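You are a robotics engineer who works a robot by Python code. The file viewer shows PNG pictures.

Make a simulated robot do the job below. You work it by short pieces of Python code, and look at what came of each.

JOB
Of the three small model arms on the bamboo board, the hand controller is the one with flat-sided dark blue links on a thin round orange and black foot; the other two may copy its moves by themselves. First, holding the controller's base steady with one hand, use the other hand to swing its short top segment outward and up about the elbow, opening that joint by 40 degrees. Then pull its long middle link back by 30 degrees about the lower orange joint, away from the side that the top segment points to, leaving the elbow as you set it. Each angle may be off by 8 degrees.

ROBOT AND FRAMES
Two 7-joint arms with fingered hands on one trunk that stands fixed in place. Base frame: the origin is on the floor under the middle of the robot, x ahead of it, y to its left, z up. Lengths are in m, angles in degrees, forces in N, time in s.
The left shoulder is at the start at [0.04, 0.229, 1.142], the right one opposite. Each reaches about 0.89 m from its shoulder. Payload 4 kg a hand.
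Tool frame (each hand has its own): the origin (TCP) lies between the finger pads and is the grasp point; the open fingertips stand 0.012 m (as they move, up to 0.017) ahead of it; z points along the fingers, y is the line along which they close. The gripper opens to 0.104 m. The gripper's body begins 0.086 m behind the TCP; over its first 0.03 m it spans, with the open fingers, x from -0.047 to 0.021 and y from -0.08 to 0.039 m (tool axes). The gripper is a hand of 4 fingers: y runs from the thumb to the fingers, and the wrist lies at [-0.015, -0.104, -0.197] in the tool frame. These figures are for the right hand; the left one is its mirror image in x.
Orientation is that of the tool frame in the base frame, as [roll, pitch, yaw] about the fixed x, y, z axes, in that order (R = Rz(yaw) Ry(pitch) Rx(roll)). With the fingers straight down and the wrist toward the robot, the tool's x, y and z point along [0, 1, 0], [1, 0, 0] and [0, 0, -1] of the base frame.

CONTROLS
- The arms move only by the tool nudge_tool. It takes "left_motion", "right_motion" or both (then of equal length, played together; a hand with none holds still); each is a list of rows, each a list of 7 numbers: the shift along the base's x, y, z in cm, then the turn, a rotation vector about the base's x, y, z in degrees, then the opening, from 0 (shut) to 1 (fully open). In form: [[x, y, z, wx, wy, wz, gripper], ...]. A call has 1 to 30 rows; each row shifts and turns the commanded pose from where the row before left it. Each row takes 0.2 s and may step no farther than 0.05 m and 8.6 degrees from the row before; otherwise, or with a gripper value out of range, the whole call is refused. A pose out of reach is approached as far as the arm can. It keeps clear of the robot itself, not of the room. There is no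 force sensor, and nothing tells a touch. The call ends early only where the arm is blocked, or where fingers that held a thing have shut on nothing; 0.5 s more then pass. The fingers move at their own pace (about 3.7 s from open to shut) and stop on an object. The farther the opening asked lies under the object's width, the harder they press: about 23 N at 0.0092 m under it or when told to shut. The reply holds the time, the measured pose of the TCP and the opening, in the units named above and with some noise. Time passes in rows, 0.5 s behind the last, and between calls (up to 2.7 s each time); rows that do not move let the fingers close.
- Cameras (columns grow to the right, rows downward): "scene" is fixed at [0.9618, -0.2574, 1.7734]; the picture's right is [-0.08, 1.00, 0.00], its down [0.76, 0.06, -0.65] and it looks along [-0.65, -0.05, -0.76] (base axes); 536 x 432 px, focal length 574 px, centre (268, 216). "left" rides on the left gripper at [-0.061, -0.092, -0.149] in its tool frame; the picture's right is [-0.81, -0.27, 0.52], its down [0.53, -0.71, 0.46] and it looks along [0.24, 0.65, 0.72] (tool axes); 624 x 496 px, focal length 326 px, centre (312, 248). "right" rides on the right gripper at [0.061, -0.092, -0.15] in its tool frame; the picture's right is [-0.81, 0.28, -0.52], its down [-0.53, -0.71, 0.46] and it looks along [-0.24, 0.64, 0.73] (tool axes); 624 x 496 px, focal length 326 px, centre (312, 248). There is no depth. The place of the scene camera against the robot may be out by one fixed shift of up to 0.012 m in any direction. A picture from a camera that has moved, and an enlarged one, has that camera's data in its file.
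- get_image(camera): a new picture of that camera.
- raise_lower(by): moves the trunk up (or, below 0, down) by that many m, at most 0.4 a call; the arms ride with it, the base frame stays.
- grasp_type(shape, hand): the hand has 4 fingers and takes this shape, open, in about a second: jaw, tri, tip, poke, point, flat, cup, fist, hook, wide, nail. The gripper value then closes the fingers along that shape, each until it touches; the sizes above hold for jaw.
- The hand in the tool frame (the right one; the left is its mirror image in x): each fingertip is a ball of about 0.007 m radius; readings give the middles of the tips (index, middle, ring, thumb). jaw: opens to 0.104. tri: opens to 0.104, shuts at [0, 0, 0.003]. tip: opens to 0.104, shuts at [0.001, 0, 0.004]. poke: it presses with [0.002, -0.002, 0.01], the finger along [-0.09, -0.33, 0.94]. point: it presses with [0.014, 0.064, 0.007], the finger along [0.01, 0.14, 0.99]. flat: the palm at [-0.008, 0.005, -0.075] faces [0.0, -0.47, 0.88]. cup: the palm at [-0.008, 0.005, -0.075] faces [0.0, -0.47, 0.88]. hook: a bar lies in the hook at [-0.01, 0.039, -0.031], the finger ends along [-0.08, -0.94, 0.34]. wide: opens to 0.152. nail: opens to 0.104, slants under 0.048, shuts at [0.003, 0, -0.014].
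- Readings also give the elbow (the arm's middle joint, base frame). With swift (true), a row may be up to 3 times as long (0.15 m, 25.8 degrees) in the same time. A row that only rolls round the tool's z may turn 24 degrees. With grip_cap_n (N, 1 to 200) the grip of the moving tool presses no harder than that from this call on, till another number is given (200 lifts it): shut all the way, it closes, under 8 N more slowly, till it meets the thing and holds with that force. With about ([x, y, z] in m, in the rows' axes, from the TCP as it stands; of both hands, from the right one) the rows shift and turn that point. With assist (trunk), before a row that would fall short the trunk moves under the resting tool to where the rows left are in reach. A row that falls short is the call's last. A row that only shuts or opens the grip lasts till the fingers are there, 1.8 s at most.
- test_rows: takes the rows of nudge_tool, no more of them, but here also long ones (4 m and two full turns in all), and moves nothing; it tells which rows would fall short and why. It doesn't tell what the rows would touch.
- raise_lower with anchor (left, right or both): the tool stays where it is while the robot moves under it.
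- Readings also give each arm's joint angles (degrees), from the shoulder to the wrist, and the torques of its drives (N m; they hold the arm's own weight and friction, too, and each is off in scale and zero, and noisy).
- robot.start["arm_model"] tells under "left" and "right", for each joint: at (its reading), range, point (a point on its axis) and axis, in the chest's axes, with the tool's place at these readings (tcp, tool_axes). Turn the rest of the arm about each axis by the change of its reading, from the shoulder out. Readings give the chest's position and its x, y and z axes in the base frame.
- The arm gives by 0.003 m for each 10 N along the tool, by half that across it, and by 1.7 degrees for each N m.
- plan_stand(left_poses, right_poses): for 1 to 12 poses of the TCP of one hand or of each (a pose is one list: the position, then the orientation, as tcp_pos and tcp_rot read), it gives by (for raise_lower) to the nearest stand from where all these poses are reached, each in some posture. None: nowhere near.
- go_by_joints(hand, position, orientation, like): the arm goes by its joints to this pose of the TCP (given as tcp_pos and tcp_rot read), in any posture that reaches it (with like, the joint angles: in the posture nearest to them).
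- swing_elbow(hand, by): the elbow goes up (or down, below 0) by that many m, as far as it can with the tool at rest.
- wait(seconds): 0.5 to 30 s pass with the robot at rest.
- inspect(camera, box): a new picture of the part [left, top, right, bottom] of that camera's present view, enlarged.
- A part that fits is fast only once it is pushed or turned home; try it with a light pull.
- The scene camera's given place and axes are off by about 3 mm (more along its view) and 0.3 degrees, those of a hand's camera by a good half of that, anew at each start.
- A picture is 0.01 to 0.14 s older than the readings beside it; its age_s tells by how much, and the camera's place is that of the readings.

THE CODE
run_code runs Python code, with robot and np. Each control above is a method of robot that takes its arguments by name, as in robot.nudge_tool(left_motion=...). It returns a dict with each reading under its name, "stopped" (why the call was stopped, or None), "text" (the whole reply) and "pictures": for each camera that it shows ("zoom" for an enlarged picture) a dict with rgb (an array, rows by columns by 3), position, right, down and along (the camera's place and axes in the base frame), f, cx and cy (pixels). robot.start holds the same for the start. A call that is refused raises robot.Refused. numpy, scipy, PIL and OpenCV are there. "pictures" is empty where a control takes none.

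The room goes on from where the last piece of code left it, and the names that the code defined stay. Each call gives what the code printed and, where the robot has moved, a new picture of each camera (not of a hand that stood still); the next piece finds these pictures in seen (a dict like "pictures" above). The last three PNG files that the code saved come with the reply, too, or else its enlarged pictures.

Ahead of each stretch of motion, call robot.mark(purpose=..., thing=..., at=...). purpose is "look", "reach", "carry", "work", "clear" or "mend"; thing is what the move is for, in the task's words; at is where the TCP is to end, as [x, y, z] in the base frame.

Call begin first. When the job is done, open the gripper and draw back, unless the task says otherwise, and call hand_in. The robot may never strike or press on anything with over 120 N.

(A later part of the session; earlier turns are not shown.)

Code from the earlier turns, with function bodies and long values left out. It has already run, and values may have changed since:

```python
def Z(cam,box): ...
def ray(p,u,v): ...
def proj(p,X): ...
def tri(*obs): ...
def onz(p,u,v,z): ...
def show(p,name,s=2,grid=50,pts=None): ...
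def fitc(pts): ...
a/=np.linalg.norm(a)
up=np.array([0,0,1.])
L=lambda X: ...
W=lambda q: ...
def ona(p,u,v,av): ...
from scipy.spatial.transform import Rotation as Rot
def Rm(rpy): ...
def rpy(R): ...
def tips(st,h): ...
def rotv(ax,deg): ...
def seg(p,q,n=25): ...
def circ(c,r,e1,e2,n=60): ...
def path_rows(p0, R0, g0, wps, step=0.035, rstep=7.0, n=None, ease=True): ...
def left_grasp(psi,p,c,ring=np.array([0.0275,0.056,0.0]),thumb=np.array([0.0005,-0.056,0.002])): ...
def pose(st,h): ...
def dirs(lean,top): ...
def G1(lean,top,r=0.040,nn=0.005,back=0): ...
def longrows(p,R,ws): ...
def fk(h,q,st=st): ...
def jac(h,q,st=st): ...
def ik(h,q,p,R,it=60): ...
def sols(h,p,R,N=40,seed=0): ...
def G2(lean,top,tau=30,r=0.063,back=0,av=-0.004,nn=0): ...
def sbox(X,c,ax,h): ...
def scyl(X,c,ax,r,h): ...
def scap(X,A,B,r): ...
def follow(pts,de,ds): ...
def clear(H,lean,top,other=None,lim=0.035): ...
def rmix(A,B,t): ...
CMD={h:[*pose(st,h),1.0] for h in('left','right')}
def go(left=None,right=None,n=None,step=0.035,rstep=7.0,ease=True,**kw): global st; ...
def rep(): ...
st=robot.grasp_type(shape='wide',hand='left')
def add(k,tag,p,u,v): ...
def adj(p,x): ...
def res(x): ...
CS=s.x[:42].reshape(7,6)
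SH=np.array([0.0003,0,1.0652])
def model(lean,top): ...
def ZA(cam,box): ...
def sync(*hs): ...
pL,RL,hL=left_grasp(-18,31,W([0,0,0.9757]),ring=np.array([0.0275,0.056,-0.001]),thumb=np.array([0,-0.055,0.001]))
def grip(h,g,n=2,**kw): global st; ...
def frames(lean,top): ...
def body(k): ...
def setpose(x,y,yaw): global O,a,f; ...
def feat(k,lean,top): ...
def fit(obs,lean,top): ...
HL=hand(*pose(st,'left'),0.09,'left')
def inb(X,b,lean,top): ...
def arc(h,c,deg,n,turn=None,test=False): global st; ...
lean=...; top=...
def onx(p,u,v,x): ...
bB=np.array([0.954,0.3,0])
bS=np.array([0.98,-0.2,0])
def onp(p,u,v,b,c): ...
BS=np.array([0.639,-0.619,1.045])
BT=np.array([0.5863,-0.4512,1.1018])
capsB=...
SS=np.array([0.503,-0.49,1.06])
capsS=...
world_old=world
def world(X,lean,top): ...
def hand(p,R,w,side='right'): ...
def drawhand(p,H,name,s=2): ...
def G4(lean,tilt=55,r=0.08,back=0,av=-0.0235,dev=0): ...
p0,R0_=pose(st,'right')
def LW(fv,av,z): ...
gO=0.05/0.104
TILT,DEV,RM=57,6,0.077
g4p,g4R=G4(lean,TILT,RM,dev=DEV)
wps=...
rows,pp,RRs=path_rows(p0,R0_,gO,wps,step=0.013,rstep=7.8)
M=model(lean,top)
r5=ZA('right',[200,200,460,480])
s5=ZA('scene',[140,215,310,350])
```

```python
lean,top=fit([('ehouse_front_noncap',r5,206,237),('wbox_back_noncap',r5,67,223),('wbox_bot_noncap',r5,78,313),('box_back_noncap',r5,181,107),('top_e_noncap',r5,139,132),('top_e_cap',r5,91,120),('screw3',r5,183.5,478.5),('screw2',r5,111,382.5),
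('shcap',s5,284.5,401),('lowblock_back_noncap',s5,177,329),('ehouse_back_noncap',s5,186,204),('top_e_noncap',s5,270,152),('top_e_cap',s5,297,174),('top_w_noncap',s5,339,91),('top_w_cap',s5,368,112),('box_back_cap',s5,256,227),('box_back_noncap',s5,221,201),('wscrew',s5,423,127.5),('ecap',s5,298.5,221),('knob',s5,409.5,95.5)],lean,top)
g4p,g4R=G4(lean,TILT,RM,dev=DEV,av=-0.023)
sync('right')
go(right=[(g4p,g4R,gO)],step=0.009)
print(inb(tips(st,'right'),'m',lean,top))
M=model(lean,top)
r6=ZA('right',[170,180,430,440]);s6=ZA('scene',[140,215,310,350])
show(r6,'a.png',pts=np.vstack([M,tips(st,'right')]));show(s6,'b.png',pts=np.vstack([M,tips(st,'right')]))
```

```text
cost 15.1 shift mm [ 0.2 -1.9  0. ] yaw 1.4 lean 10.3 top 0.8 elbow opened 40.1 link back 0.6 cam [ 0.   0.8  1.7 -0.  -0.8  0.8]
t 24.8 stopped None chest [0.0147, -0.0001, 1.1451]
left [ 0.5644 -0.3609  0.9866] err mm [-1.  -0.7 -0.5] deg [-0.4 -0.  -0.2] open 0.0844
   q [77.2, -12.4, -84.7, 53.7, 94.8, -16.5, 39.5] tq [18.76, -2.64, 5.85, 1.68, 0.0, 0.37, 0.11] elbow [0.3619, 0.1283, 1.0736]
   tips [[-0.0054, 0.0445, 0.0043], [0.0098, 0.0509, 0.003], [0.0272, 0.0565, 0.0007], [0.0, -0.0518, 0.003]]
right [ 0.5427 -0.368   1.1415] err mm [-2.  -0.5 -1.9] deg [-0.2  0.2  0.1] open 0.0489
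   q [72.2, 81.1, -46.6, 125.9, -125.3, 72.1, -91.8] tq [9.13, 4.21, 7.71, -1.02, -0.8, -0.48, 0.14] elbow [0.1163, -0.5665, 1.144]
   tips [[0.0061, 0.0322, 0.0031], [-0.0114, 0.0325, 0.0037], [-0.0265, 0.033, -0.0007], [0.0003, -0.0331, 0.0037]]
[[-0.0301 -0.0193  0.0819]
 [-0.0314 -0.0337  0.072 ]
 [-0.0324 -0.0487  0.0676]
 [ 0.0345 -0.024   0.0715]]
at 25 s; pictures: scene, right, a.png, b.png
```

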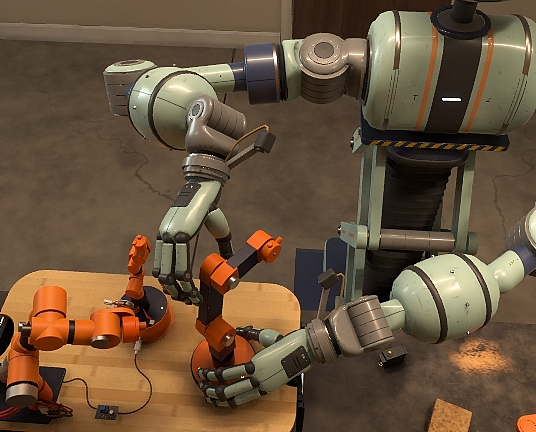

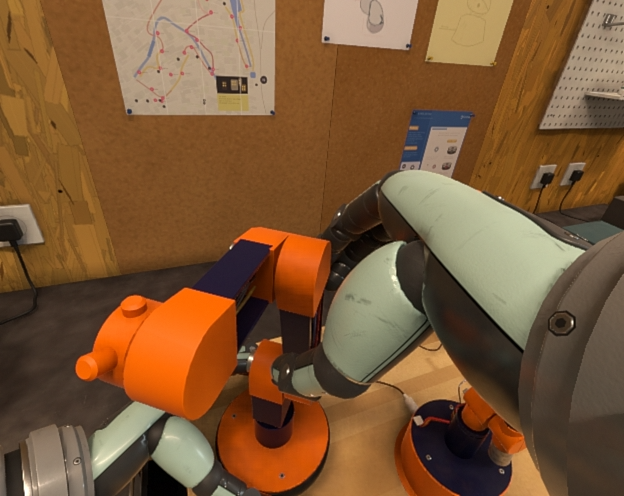

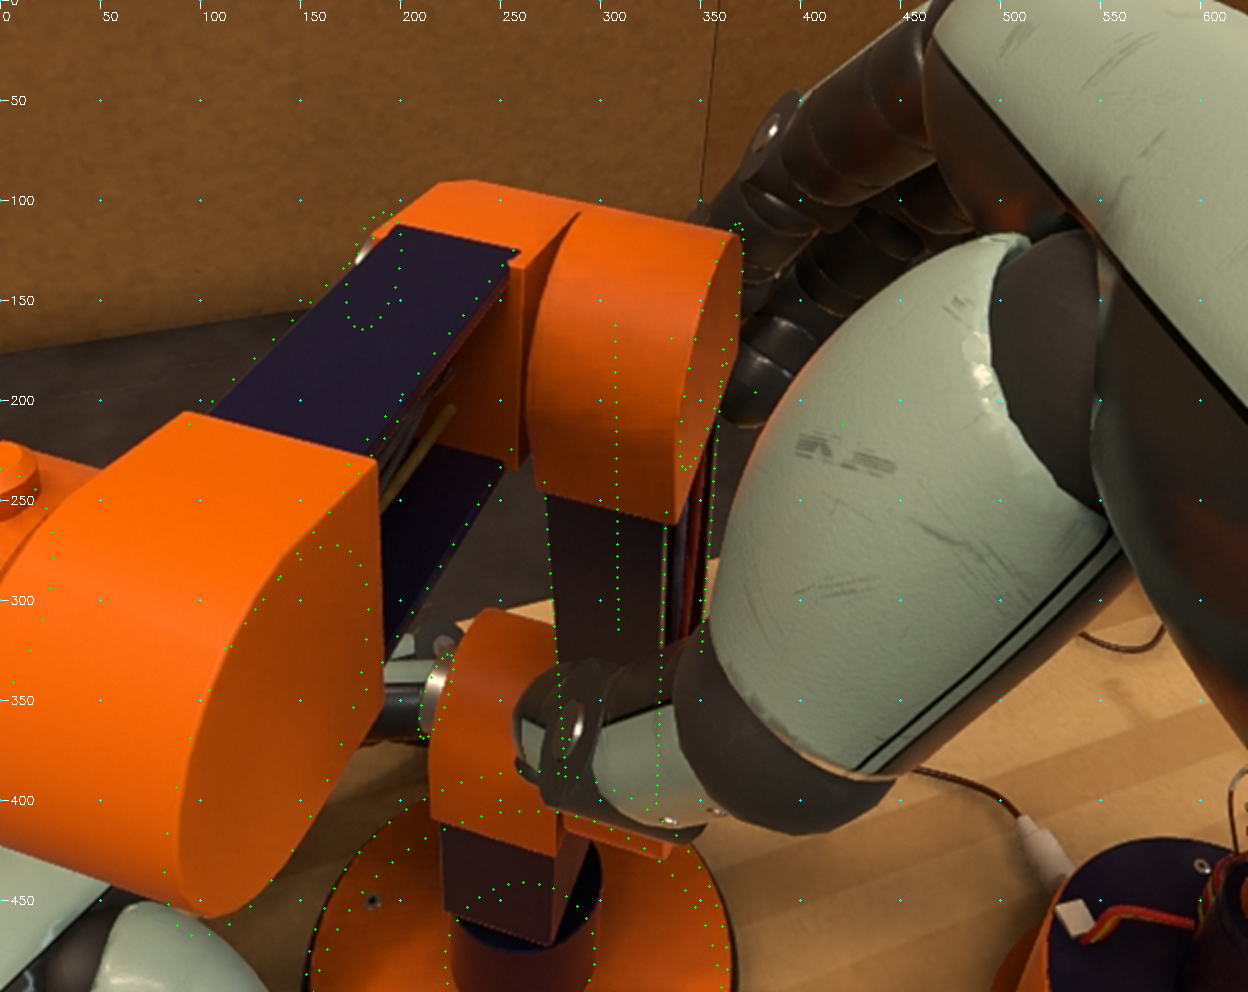

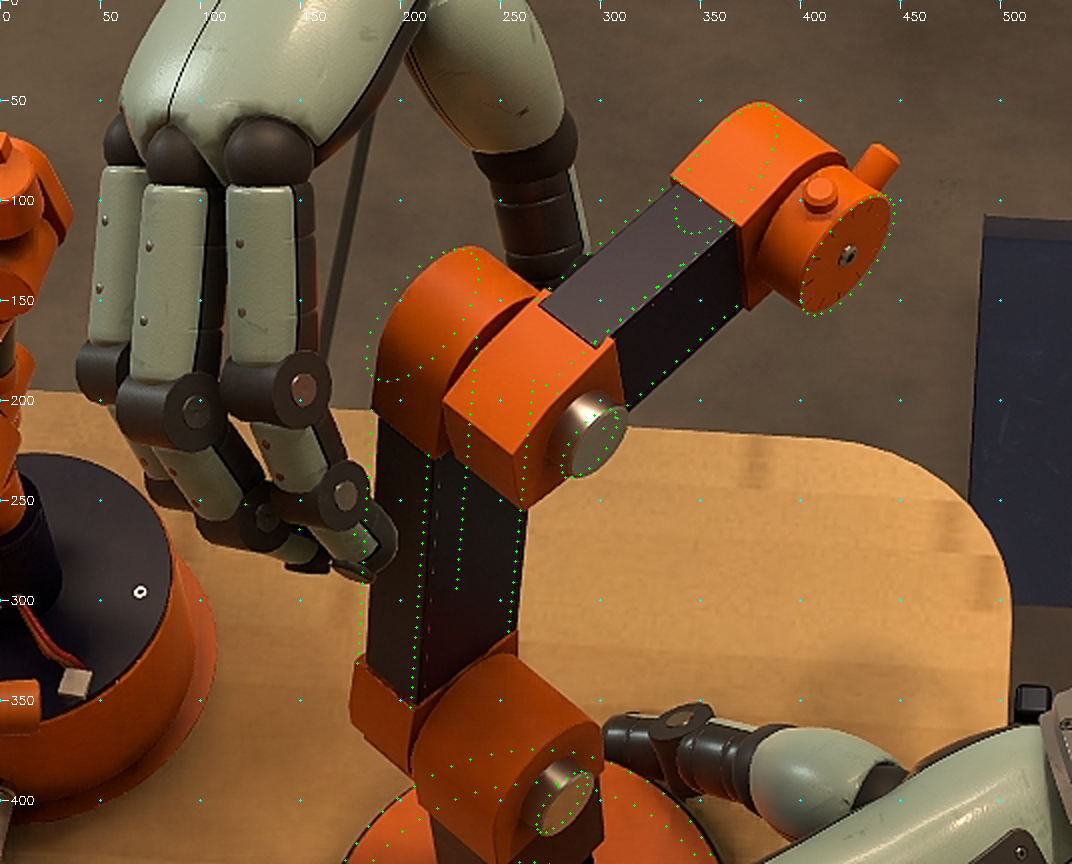

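```python
grip('right',0.0245/0.104,n=1,grip_cap_n=12)
print(inb(tips(st,'right'),'m',lean,top))
r6=ZA('right',[170,180,430,440]);s6=ZA('scene',[140,215,310,350])
show(r6,'a.png',pts=np.vstack([M,tips(st,'right')]));show(s6,'b.png',pts=np.vstack([M,tips(st,'right')]))
p,R=pose(st,'right');c=W(SH)
for d_ in(0,10,20,30):
    Q=rotv(a,d_);print(d_,clear(hand(c+Q@(p-c),Q@R,0.028),lean-d_,top+d_,HL,0.04))
```

```text
t 26.5 stopped None chest [0.0145, -0.0002, 1.1452]
left [ 0.5644 -0.3609  0.9866] err mm [-1.  -0.7 -0.5] deg [-0.2  0.1 -0.1] open 0.0844
   q [77.2, -12.4, -84.7, 53.7, 94.8, -16.5, 39.5] tq [18.65, -2.79, 5.88, 1.96, -0.04, 0.45, 0.16] elbow [0.3619, 0.1283, 1.0736]
   tips [[-0.0054, 0.0445, 0.0043], [0.0098, 0.0509, 0.003], [0.0272, 0.0565, 0.0007], [0.0, -0.0518, 0.003]]
right [ 0.5425 -0.3684  1.1418] err mm [-2.2 -0.9 -1.6] deg [-0.2 -0.1 -0.1] open 0.0257
   q [72.2, 81.1, -46.6, 125.9, -125.3, 72.1, -91.8] tq [9.58, 4.44, 7.58, -1.07, -0.37, -0.48, 0.01] elbow [0.1163, -0.5665, 1.144]
   tips [[0.0062, 0.0199, 0.0044], [-0.0102, 0.019, 0.0039], [-0.027, 0.0145, 0.0001], [0.0001, -0.0205, 0.0025]]
[[-0.0181 -0.0191  0.08  ]
 [-0.0181 -0.0331  0.0715]
 [-0.0142 -0.0493  0.0651]
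 [ 0.0219 -0.0251  0.0739]]
0 mid:-3(idxT) eh:1(idx) top:9(idxT) fs:20(palm)
10 mid:-3(idxT) eh:1(idx) top:9(idxT) fb:38(ring) fs:17(palm)
20 mid:-3(idxT) eh:1(idx) top:9(idxT) fb:21(ring) fs:30(palm)
30 mid:-3(idxT) eh:1(idx) top:9(idxT) fb:19(mid)
at 27 s; pictures: scene, right, a.png, b.png
```

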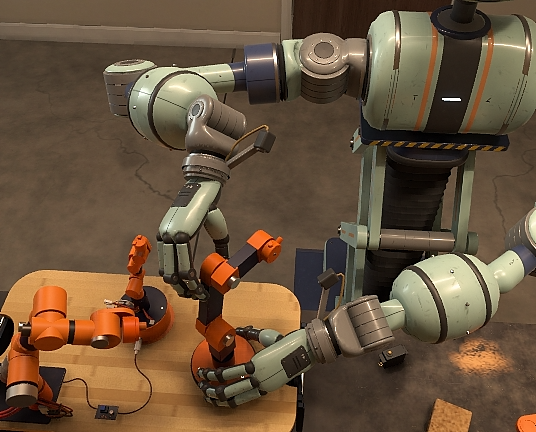

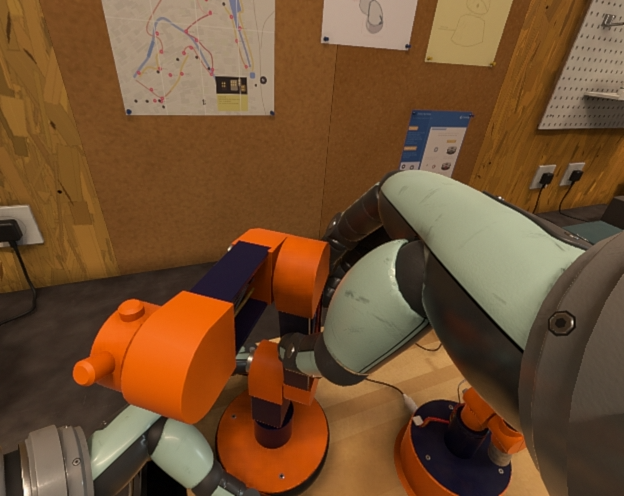

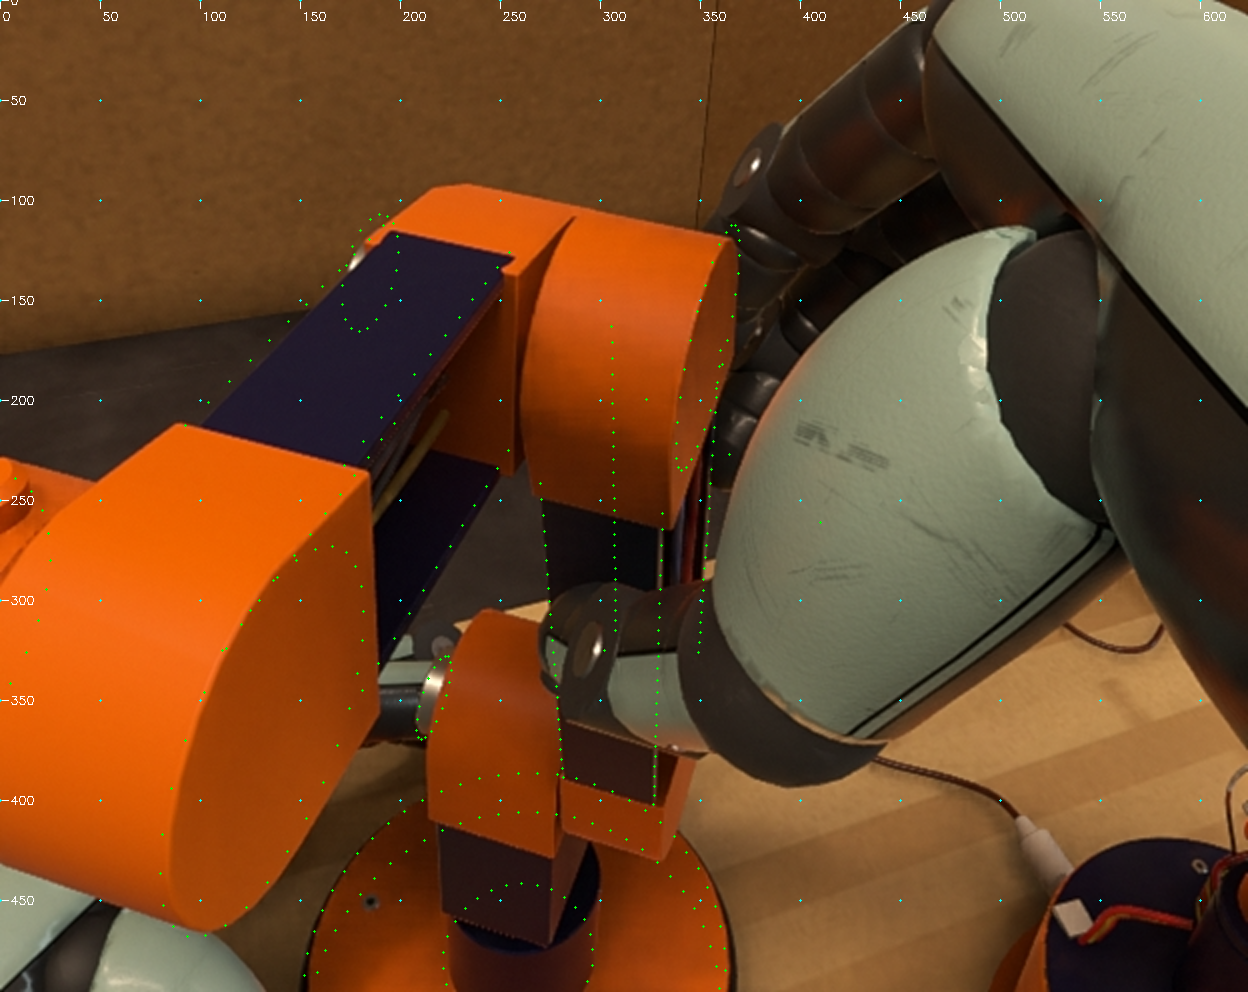

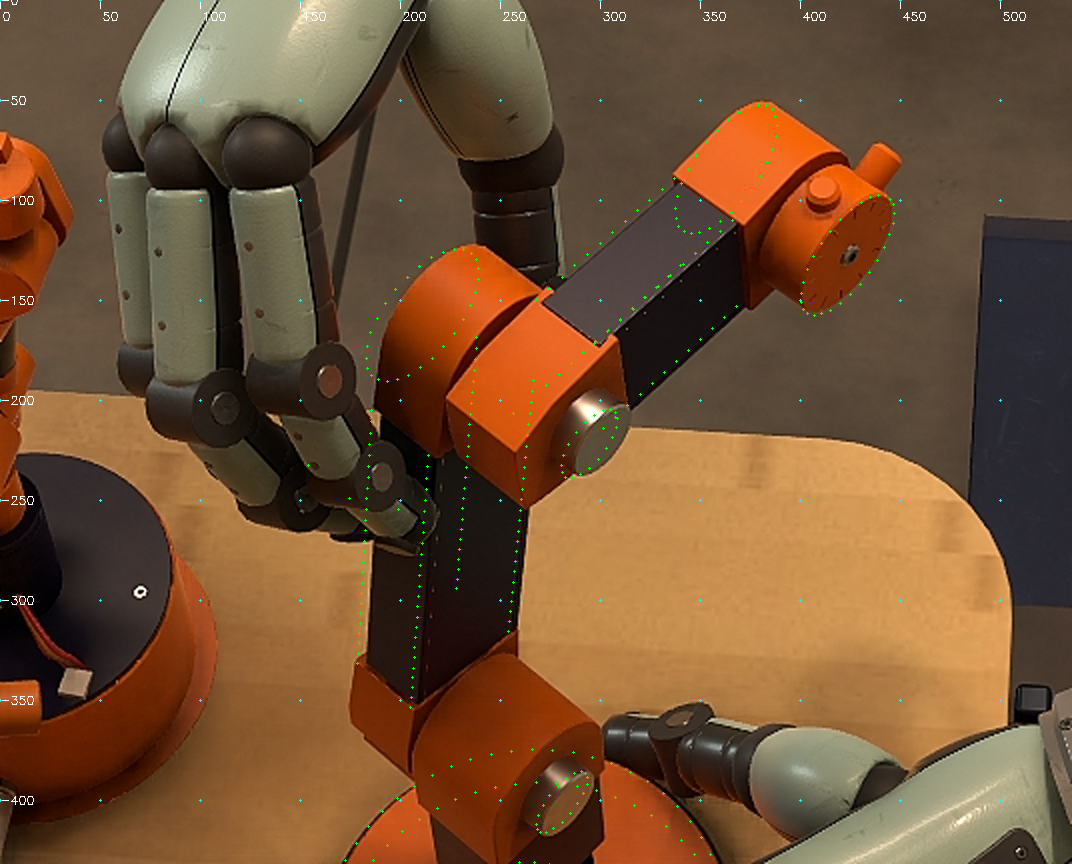

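```python
end=arc('right',W(SH),30,13,test=True)
robot.mark(purpose='work',thing="the controller's long middle link",at=[float(x) for x in end])
arc('right',W(SH),30,13)
M=model(lean-29.6,top+29.6)
r7=ZA('right',[50,200,400,496]);s7=ZA('scene',[130,215,300,370]);s7f=ZA('scene',[0,190,300,432])
show(r7,'a.png',pts=M);show(s7,'b.png',pts=M);show(s7f,'c.png')
```

```text
every row is in reach
every row is in reach
t 29.6 stopped None chest [0.0161, -0.0009, 1.1432]
left [ 0.5644 -0.3609  0.9868] err mm [-1.  -0.7 -0.3] deg [-0.2  0.1 -0.1] open 0.0842
   q [77.6, -12.3, -84.8, 53.8, 94.7, -16.6, 40.2] tq [18.46, -2.1, 6.49, 1.83, -0.04, 0.64, 0.14] elbow [0.3641, 0.1233, 1.0765]
   tips [[-0.0054, 0.0445, 0.0043], [0.0098, 0.0509, 0.003], [0.0272, 0.0565, 0.0007], [0.0003, -0.0527, 0.0039]]
right [ 0.5765 -0.3933  1.1417] err mm [ 1.8 -0.5  2.3] deg [ 0.2 -0.1  0.4] open 0.025
   q [82.4, 68.0, -48.0, 95.7, -100.6, 88.2, -105.3] tq [13.04, 3.3, 7.54, 0.78, -0.45, -0.75, 0.17] elbow [0.1926, -0.5409, 1.1425]
   tips [[0.0062, 0.0199, 0.0044], [-0.0102, 0.019, 0.0039], [-0.027, 0.0145, 0.0001], [0.0015, -0.0225, 0.0027]]
at 30 s; pictures: scene, right, a.png, b.png, c.png
```

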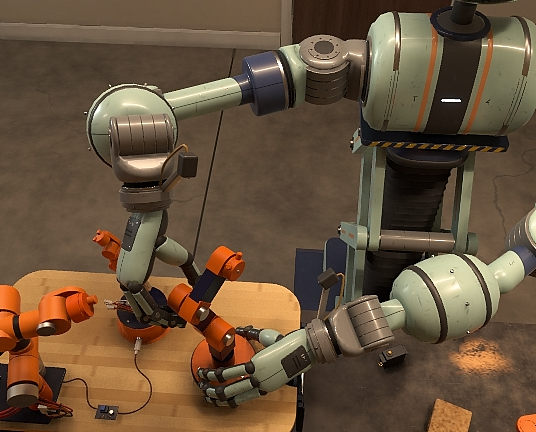

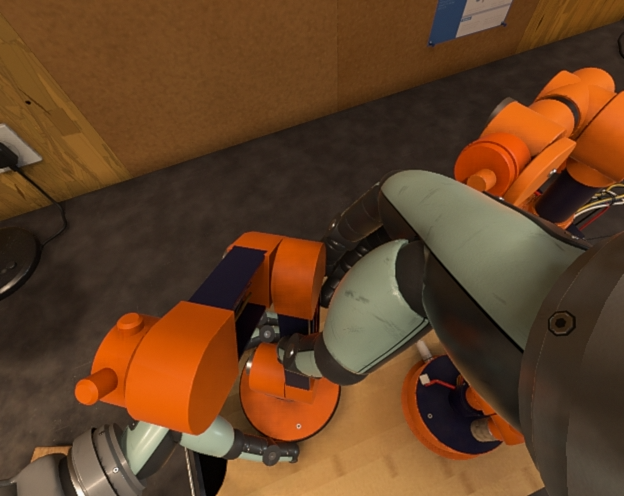

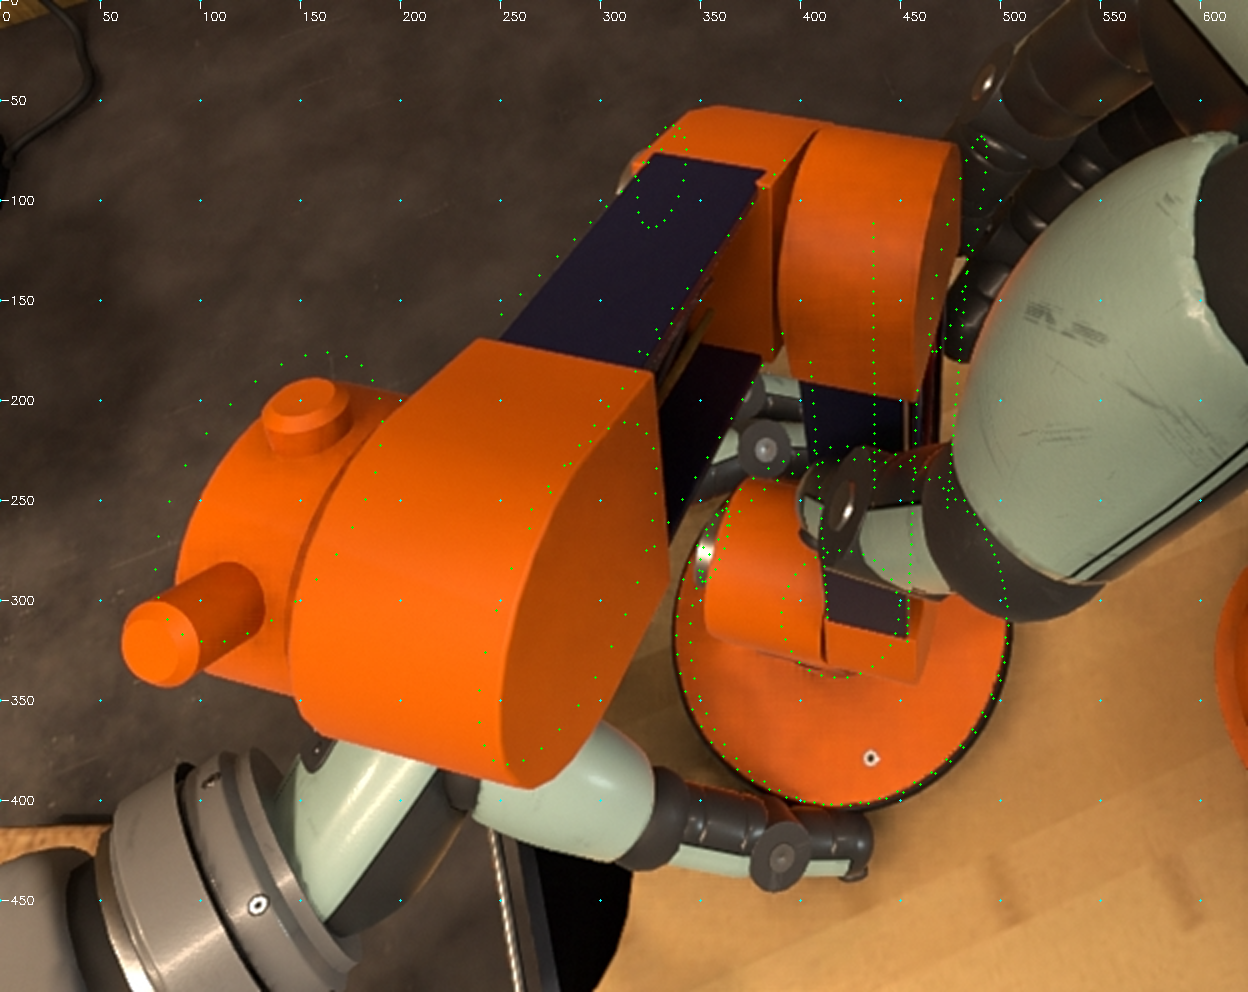

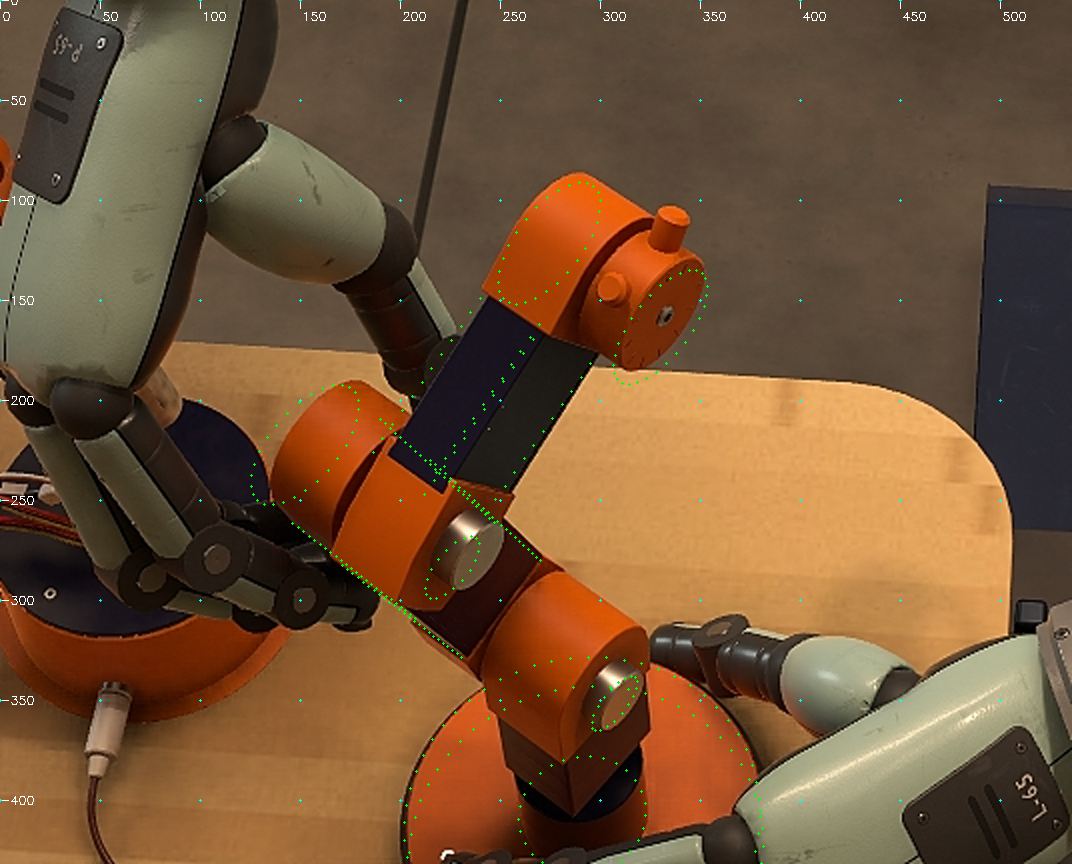

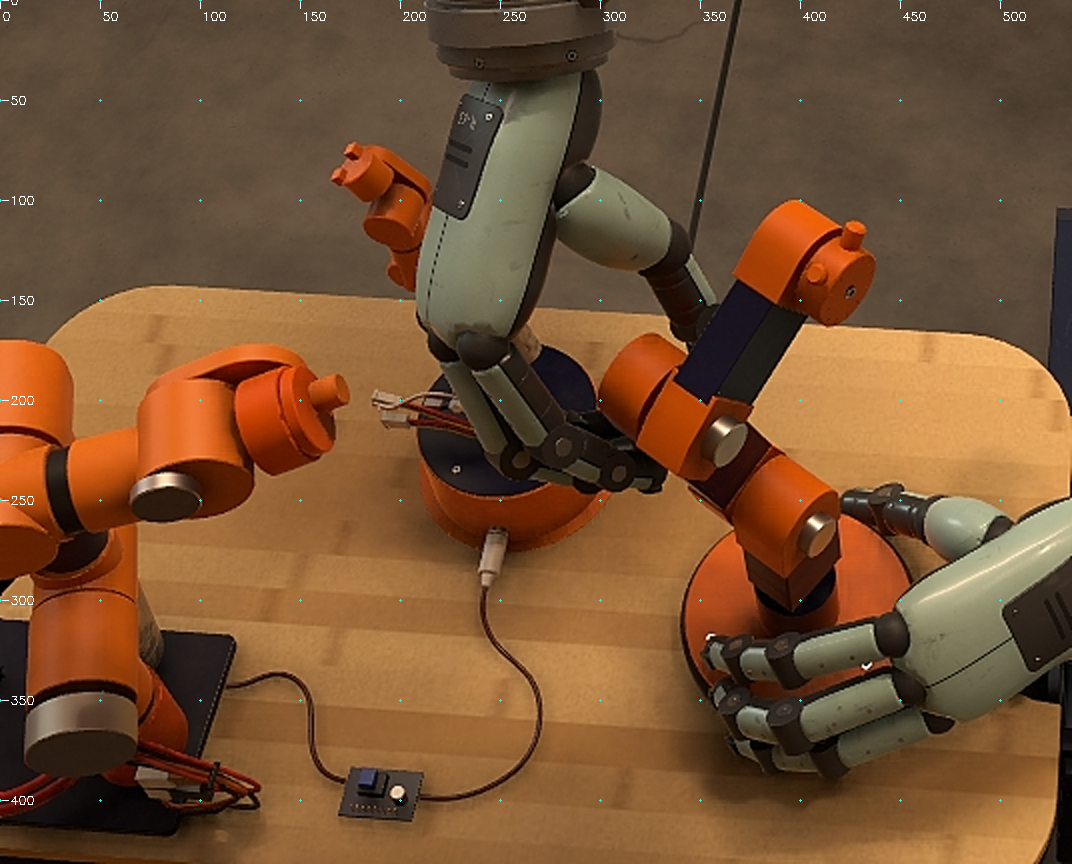

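```python
l7=adj(robot.get_image(camera='left')['pictures']['left'],CS[2])
obs7=[('ehouse_front_noncap',r7,458,200),('wbox_back_noncap',r7,327,186),('wbox_back_cap',r7,240,169),('wbox_bot_noncap',r7,335,290),('top_e_noncap',r7,383,86),('top_e_cap',r7,327,77),('screw3',r7,435,379),('lowblock_front_noncap',r7,457,321),
('shcap',s7,309.5,351),('top_e_noncap',s7,194,226),('top_e_cap',s7,222,246),('top_w_noncap',s7,245,148),('top_w_cap',s7,273,167),('wbox_back_noncap',s7,241,145),('box_back_cap',s7,200,300),('box_back_noncap',s7,166,274),('wscrew',s7,332.5,157.5),('ecap',s7,238.5,278),('knob',s7,305.5,143)]
lean,top=fit(obs7,-19,30)
M=model(lean,top)
show(r7,'a.png',pts=M);show(s7,'b.png',pts=M);show(l7,'c.png',pts=M)
print('big tip',tri((s7f,170,194),(adj(seen['right'],CS[1]),474,183)))
```

```text
cost 26.2 shift mm [ 0.  -1.1  0. ] yaw 4.7 lean -18.2 top 29.3 elbow opened 40.1 link back 29.1 cam [-0.2  0.1  1.8  0.2 -0.1  0.5]
big tip (array([ 0.5973, -0.498 ,  1.1765]), [0.0008, 0.0008])
at 30 s; pictures: a.png, b.png, c.png
```

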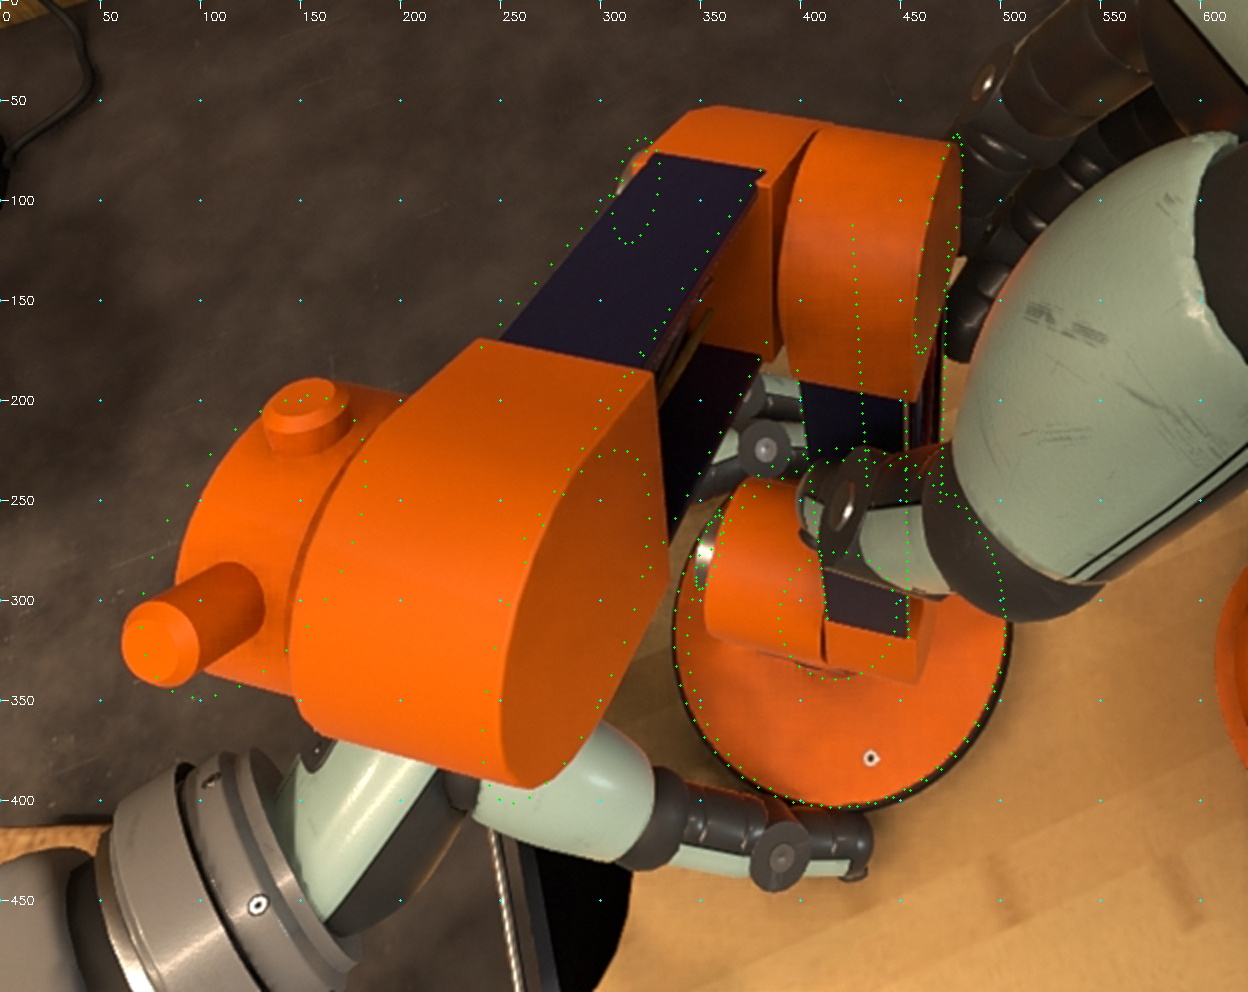

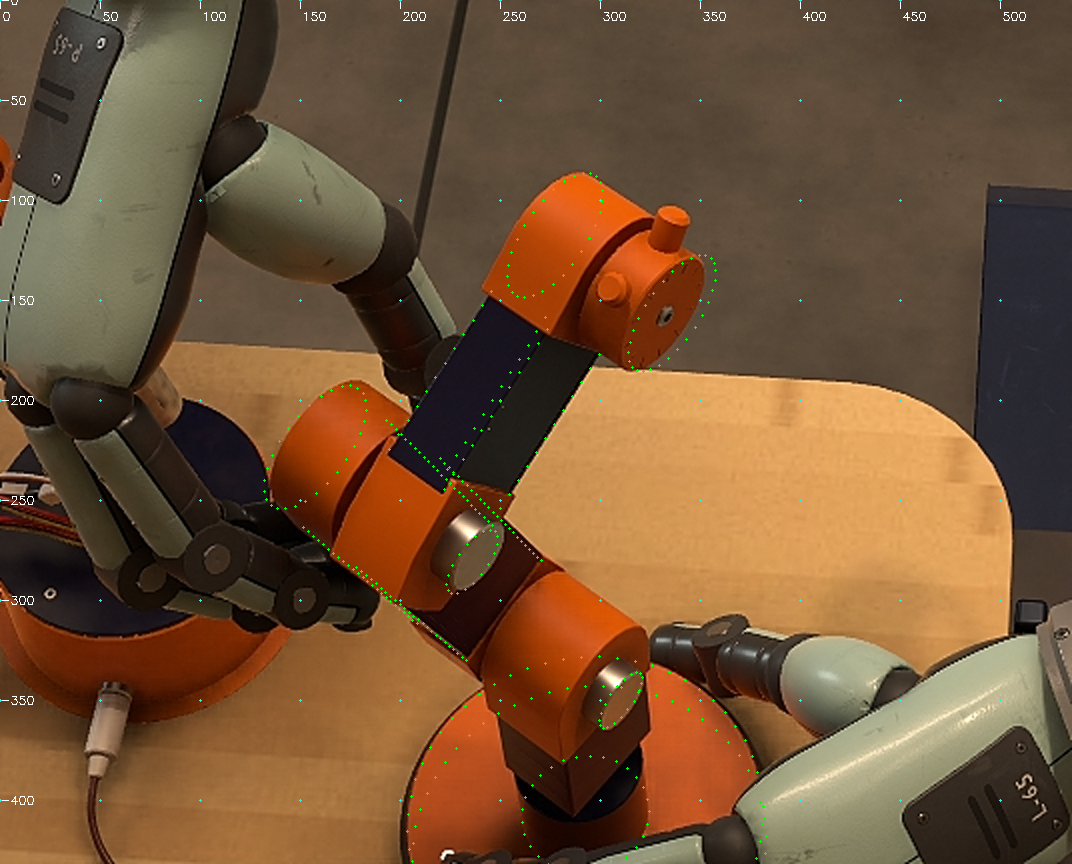

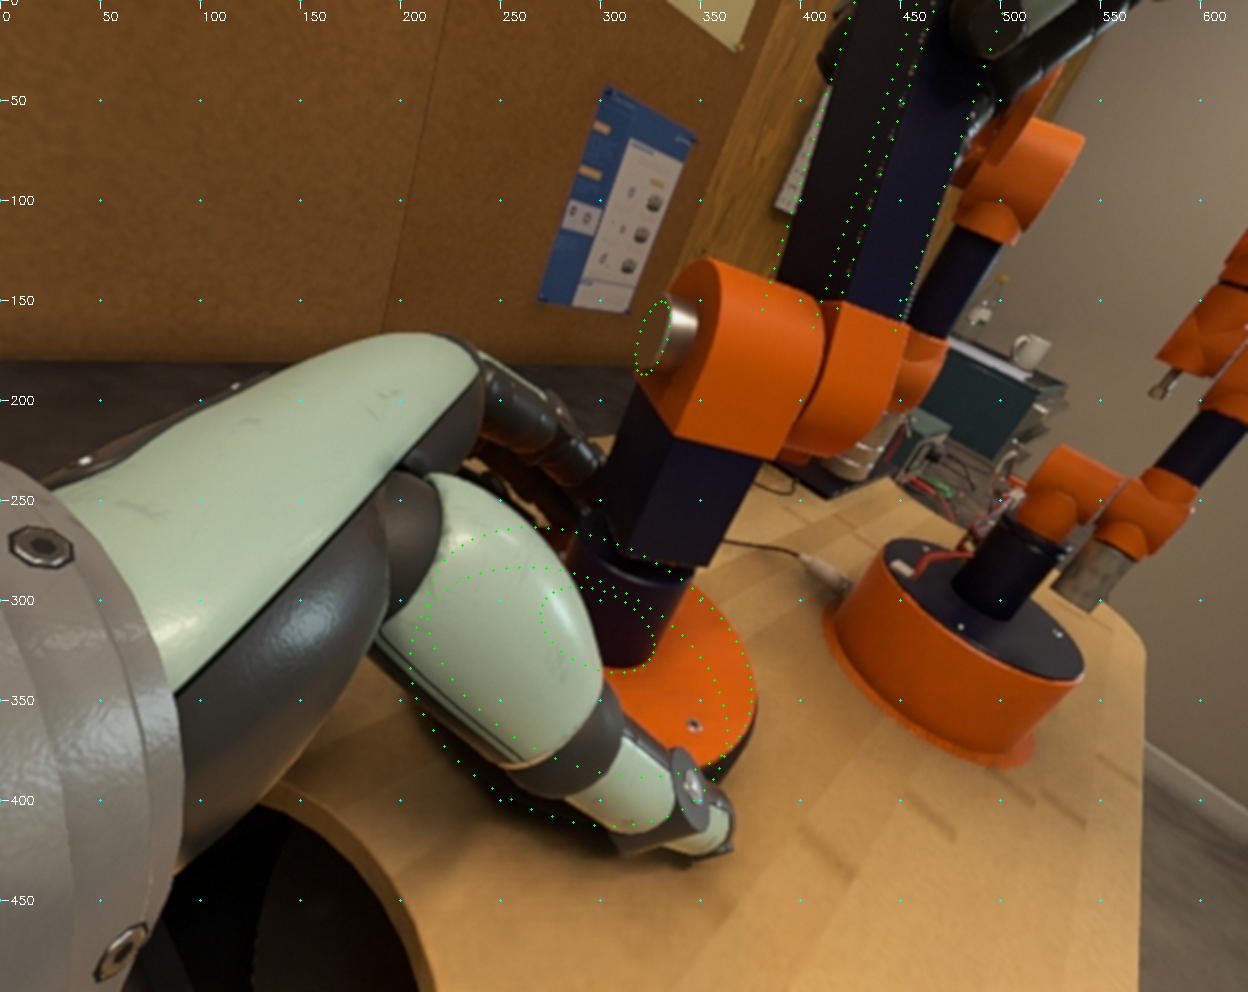

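```python
sync('left','right')
p,R=pose(st,'right');m,mn,d,n=dirs(lean,top)
print(inb(tips(st,'right'),'m',lean,top))
w1=p-0.024*a+0.017*m+0.001*mn;w2=p-0.04*a+0.06*m+0.025*mn;w3=np.array([0.47,-0.41,1.29])
R3=rmix(R,g4R,0.5)
wr=[(w1,R,gO),(w2,R,gO),(w3,R3,gO)]
rowsR,pp,RRs=path_rows(p,R,gO,wr,step=0.016)
for p_,R_ in zip(pp,RRs):print(p_,clear(hand(p_,R_.as_matrix(),0.049),lean,top,HL,0.05))
pl,Rl=pose(st,'left');gL=0.125/0.152
wl=[(pl-0.03*hL+0.01*up,Rl,gL),(pl-0.08*hL+0.035*up,Rl,gL),(np.array([0.575,-0.20,1.08]),Rl,gL)]
rowsL,pp,RRs=path_rows(pl,Rl,gL,wl,step=0.025)
for p_,R_ in zip(pp,RRs):print(p_,clear(hand(p_,R_.as_matrix(),0.124,'left'),lean,top,None,0.05))
print(len(rowsR),len(rowsL))
K=7
RL_=[[0,0,0,0,0,0,CMD['left'][2]]]*1+[[0,0,0,0,0,0,gL]]*K+rowsL
RR2=rowsR+[[0,0,0,0,0,0,gO]]*(len(RL_)-len(rowsR))
print(robot.test_rows(left_motion=RL_,right_motion=RR2)['text'])
```

```text
[[-0.0205 -0.0214  0.0821]
 [-0.0196 -0.0353  0.0733]
 [-0.0149 -0.0511  0.0667]
 [ 0.0218 -0.0242  0.0774]]
[ 0.5765 -0.3933  1.1417] mid:7(thT) low:47(ringT) eh:10(idx) top:17(thT) wcyl:46(thT) fb:10(ring) fs:44(palm)
[ 0.5748 -0.3984  1.144 ] mid:7(thT) eh:12(idx) top:20(idxT) wcyl:50(thT) fb:7(ring) fs:42(palm)
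[ 0.5713 -0.4078  1.1494] mid:8(thT) eh:15(idx) top:25(thT) fb:0(mid) fs:38(palm)
[ 0.5663 -0.4161  1.1593] mid:15(idxT) eh:14(idxT) top:30(thT) fb:0(mid) fs:38(palm)
[ 0.5616 -0.4199  1.1728] mid:19(idxT) eh:14(idxT) top:34(thT) fb:9(mid) fs:42(palm)
[ 0.557  -0.4225  1.1885] mid:30(idxT) eh:18(idxT) top:38(idxT) fb:18(ring)
[ 0.5515 -0.4237  1.2036] mid:42(idxT) eh:24(idxT) top:43(thT) fb:31(ring)
[ 0.5447 -0.4237  1.2164] eh:32(idxT) top:47(thT) fb:42(ring)
[ 0.5367 -0.4234  1.2288] eh:43(idxT)
[ 0.5276 -0.4226  1.2408] 
[ 0.5173 -0.4213  1.2524] 
[ 0.506  -0.4194  1.2634] 
[ 0.4936 -0.4167  1.2738] 
[ 0.4822 -0.4137  1.2822] 
[ 0.4741 -0.4113  1.2875] 
[ 0.47 -0.41  1.29] 
[ 0.5644 -0.3609  0.9868] board:-2(thT) foot:8(thT) col:10(idx) low:42(idx) switch:25(idx)
[ 0.5672 -0.3522  0.9895] board:1(thT) foot:11(midT) col:15(idx) low:48(idx) switch:28(idx)
[ 0.5728 -0.3351  0.9957] board:7(thT) foot:15(ringT) col:26(idx) switch:32(idxT)
[ 0.5825 -0.3105  1.0072] board:18(thT) foot:31(ringT) col:37(idxT) switch:46(idxT)
[ 0.5891 -0.2865  1.0208] board:32(thT)
[ 0.5889 -0.2628  1.0353] board:46(thT)
[ 0.587  -0.2394  1.0508] 
[ 0.5827 -0.2196  1.065 ] 
[ 0.578  -0.2065  1.0749] 
[ 0.575 -0.2    1.08 ] 
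15 9
every row is in reach
left fingertips at the last pose, as now bent (base frame): [[0.61, -0.224, 1.091], [0.623, -0.219, 1.08], [0.635, -0.212, 1.067], [0.527, -0.179, 1.068]]
right fingertips at the last pose, as now bent (base frame): [[0.491, -0.416, 1.289], [0.481, -0.427, 1.28], [0.468, -0.437, 1.274], [0.454, -0.395, 1.286]]
at 30 s; pictures: scene
```

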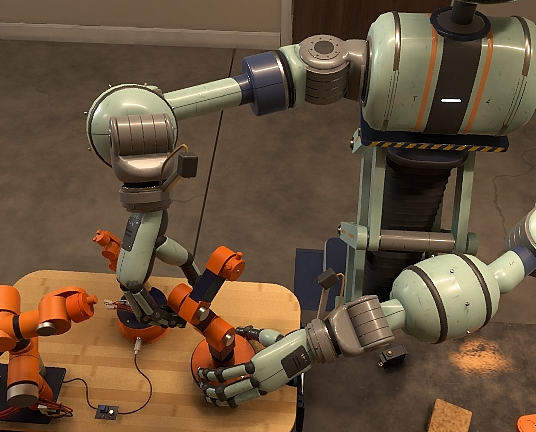

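```python
def world(X,lean,top):
    D={k:v for k,v in world_old(X,lean,top).items() if k[:2] not in('fs','fb')}
    for nm,caps,s,b in(('fb',capsB,BS,bB),('fs',capsS,SS,bS)):
        Q=rotv(b,29);D[nm]=np.min([scap(X,s+Q@(A-s),s+Q@(B-s),r) for A,B,r in caps],0)
    D['fbtip']=np.linalg.norm(X-np.array([0.5973,-0.498,1.1765]),axis=1)-0.007
    return D
print(BS+rotv(bB,29)@(BT-BS))
w1=p-0.015*a+0.024*m+0.0*mn;w2=p-0.03*a+0.06*m+0.012*mn
wr=[(w1,R,gO),(w2,R,gO),(w3,R3,gO)]
rowsR,pp,RRs=path_rows(p,R,gO,wr,step=0.016)
for p_,R_ in zip(pp,RRs):print(p_,clear(hand(p_,R_.as_matrix(),0.049),lean,top,HL,0.05))
```

```text
[ 0.6012 -0.4985  1.18  ]
[ 0.5765 -0.3933  1.1417] mid:7(thT) low:47(ringT) eh:10(idx) top:17(thT) wcyl:46(thT) fb:30(palm) fbtip:27(palm)
[ 0.5763 -0.3969  1.1457] mid:7(thT) eh:11(idx) top:18(thT) wcyl:47(thT) fb:28(mid) fbtip:25(ring)
[ 0.5756 -0.4036  1.154 ] mid:7(thT) eh:11(thT) top:17(thT) wcyl:48(thT) fb:22(mid) fbtip:19(ring)
[ 0.5741 -0.4112  1.1672] mid:10(thT) eh:9(idxT) top:20(thT) wcyl:47(thT) fb:15(mid) fbtip:11(ring)
[ 0.5715 -0.4176  1.1822] mid:21(thT) eh:12(idxT) top:27(thT) wcyl:50(thT) fb:12(ring) fbtip:10(ring)
[ 0.5677 -0.4219  1.1971] mid:35(thT) eh:18(idxT) top:32(thT) fb:19(ring) fbtip:18(ring)
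[ 0.5629 -0.4223  1.2099] mid:46(idxT) eh:24(idxT) top:36(thT) fb:28(ring) fbtip:27(ring)
[ 0.5563 -0.4223  1.2222] eh:33(idxT) top:40(thT) fb:38(ring) fbtip:38(ring)
[ 0.548  -0.422   1.2341] eh:43(idxT) top:46(thT)
[ 0.538  -0.4213  1.2455] 
[ 0.5264 -0.4203  1.2563] 
[ 0.5132 -0.4186  1.2664] 
[ 0.4986 -0.4162  1.2759] 
[ 0.4848 -0.4134  1.2833] 
[ 0.475  -0.4112  1.2878] 
[ 0.47 -0.41  1.29]
at 30 s; pictures: none, as the robot has not moved
```

```python
w1=p-0.019*a+0.018*m+0.0*mn;w2=p-0.033*a+0.047*m+0.016*mn
wr=[(w1,rmix(R,g4R,0.15),gO),(w2,rmix(R,g4R,0.35),gO),(w3,rmix(R,g4R,0.6),gO)]
rowsR,pp,RRs=path_rows(p,R,gO,wr,step=0.015)
for p_,R_ in zip(pp,RRs):print(p_,clear(hand(p_,R_.as_matrix(),0.049),lean,top,HL,0.05))
K=7
RL_=[[0,0,0,0,0,0,CMD['left'][2]]]*4+[[0,0,0,0,0,0,gL]]*K+rowsL
RR2=rowsR+[[0,0,0,0,0,0,gO]]*(len(RL_)-len(rowsR))
print(len(RL_),len(rowsR),robot.test_rows(left_motion=RL_,right_motion=RR2)['text'])
```

```text
[ 0.5765 -0.3933  1.1417] mid:7(thT) low:47(ringT) eh:10(idx) top:17(thT) wcyl:46(thT) fb:30(palm) fbtip:27(palm)
[ 0.5756 -0.398   1.1446] mid:6(thT) eh:11(idx) top:19(idxT) wcyl:49(thT) fb:28(mid) fbtip:25(ring)
[ 0.5734 -0.4063  1.151 ] mid:7(thT) eh:13(idx) top:23(thT) fb:21(mid) fbtip:19(mid)
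[ 0.5694 -0.4138  1.1623] mid:13(thT) eh:11(idxT) top:26(thT) fb:14(mid) fbtip:13(mid)
[ 0.5643 -0.4184  1.1764] mid:22(idxT) eh:12(idxT) top:31(thT) fb:18(mid) fbtip:16(ring)
[ 0.5582 -0.4205  1.1906] mid:34(thT) eh:18(idxT) top:36(thT) fb:27(ring) fbtip:25(ring)
[ 0.5511 -0.4204  1.2032] mid:45(idxT) eh:24(idxT) top:40(thT) fb:36(ring) fbtip:34(ring)
[ 0.5433 -0.4203  1.2157] eh:33(idxT) top:45(thT) fb:47(ring) fbtip:45(ring)
[ 0.5347 -0.4201  1.2279] eh:45(idxT) top:49(thT)
[ 0.5254 -0.4195  1.2397] 
[ 0.5152 -0.4185  1.2512] 
[ 0.5042 -0.4171  1.2623] 
[ 0.4924 -0.4151  1.273 ] 
[ 0.4815 -0.4128  1.2817] 
[ 0.4739 -0.411   1.2873] 
[ 0.47 -0.41  1.29] 
20 15 every row is in reach
left fingertips at the last pose, as now bent (base frame): [[0.61, -0.224, 1.091], [0.623, -0.219, 1.08], [0.635, -0.212, 1.067], [0.527, -0.179, 1.068]]
right fingertips at the last pose, as now bent (base frame): [[0.49, -0.416, 1.29], [0.481, -0.427, 1.281], [0.468, -0.437, 1.275], [0.454, -0.395, 1.285]]
at 30 s; pictures: scene
```

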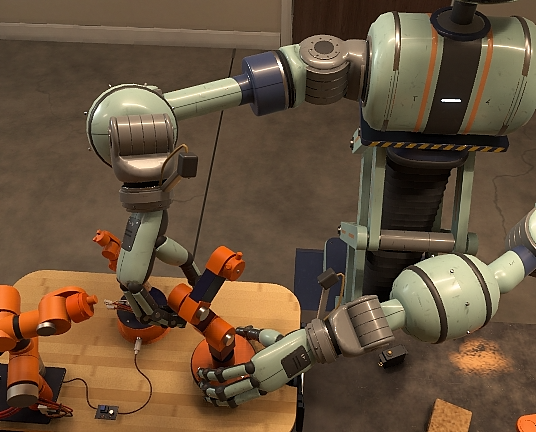

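```python
robot.mark(purpose='clear',thing="the controller's long middle link",at=[float(x) for x in w3])
grip('right',gO,n=1)
assert st['right_opening']>0.043
wr[-1]=(wr[-1][0],wr[-1][1],0.8)
go(right=wr,step=0.015)
s8=ZA('scene',[130,215,300,370]);show(s8,'a.png',pts=M);show(adj(seen['right'],CS[1]) if False else ZA('right',[100,200,500,496]),'b.png',pts=M)
```

```text
t 31.2 stopped None chest [0.016, -0.0009, 1.1432]
left [ 0.5641 -0.3612  0.9882] err mm [-0.3 -0.3  1.4] deg [0. 0. 0.] open 0.0842
   q [77.6, -12.3, -84.8, 53.9, 94.7, -16.6, 40.2] tq [18.46, -2.61, 6.24, 1.19, 0.0, 0.53, 0.1] elbow [0.3641, 0.1233, 1.0765]
   tips [[-0.0054, 0.0445, 0.0043], [0.0098, 0.0509, 0.003], [0.0272, 0.0565, 0.0007], [0.0003, -0.0527, 0.0039]]
right [ 0.5762 -0.3935  1.1419] err mm [-0.3 -0.2  0.2] deg [-0.1 -0.1  0. ] open 0.0483
   q [82.4, 68.1, -48.0, 95.9, -100.7, 88.1, -105.2] tq [13.27, 2.26, 6.94, 0.61, -0.21, -0.53, 0.14] elbow [0.1926, -0.5409, 1.1425]
   tips [[0.0071, 0.0323, 0.004], [-0.0111, 0.0324, 0.0047], [-0.0269, 0.0333, 0.0003], [-0.0004, -0.0322, 0.0031]]
t 34.7 stopped None chest [0.0159, -0.0008, 1.1432]
left [ 0.5641 -0.3612  0.9882] err mm [-0.3 -0.3  1.4] deg [0.  0.  0.1] open 0.0842
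   q [77.6, -12.3, -84.8, 53.8, 94.7, -16.6, 40.1] tq [18.83, -2.66, 6.28, 1.33, -0.01, 0.51, 0.08] elbow [0.3641, 0.1233, 1.0765]
   tips [[-0.0054, 0.0445, 0.0043], [0.0098, 0.0509, 0.003], [0.0272, 0.0565, 0.0007], [0.0003, -0.0527, 0.0039]]
right [ 0.4701 -0.4097  1.2895] err mm [ 0.1  0.3 -0.5] deg [ 0.2  0.2 -0.3] open 0.0848
   q [97.8, 73.7, -39.2, 107.8, -101.0, 101.9, -106.2] tq [9.7, -1.44, 5.19, -1.4, -0.31, -0.47, 0.11] elbow [0.1513, -0.5546, 1.1825]
   tips [[0.0065, 0.0482, 0.0041], [-0.0121, 0.048, 0.0038], [-0.0273, 0.0489, 0.0005], [0.0, -0.049, 0.0025]]
at 35 s; pictures: scene, right, a.png, b.png
```

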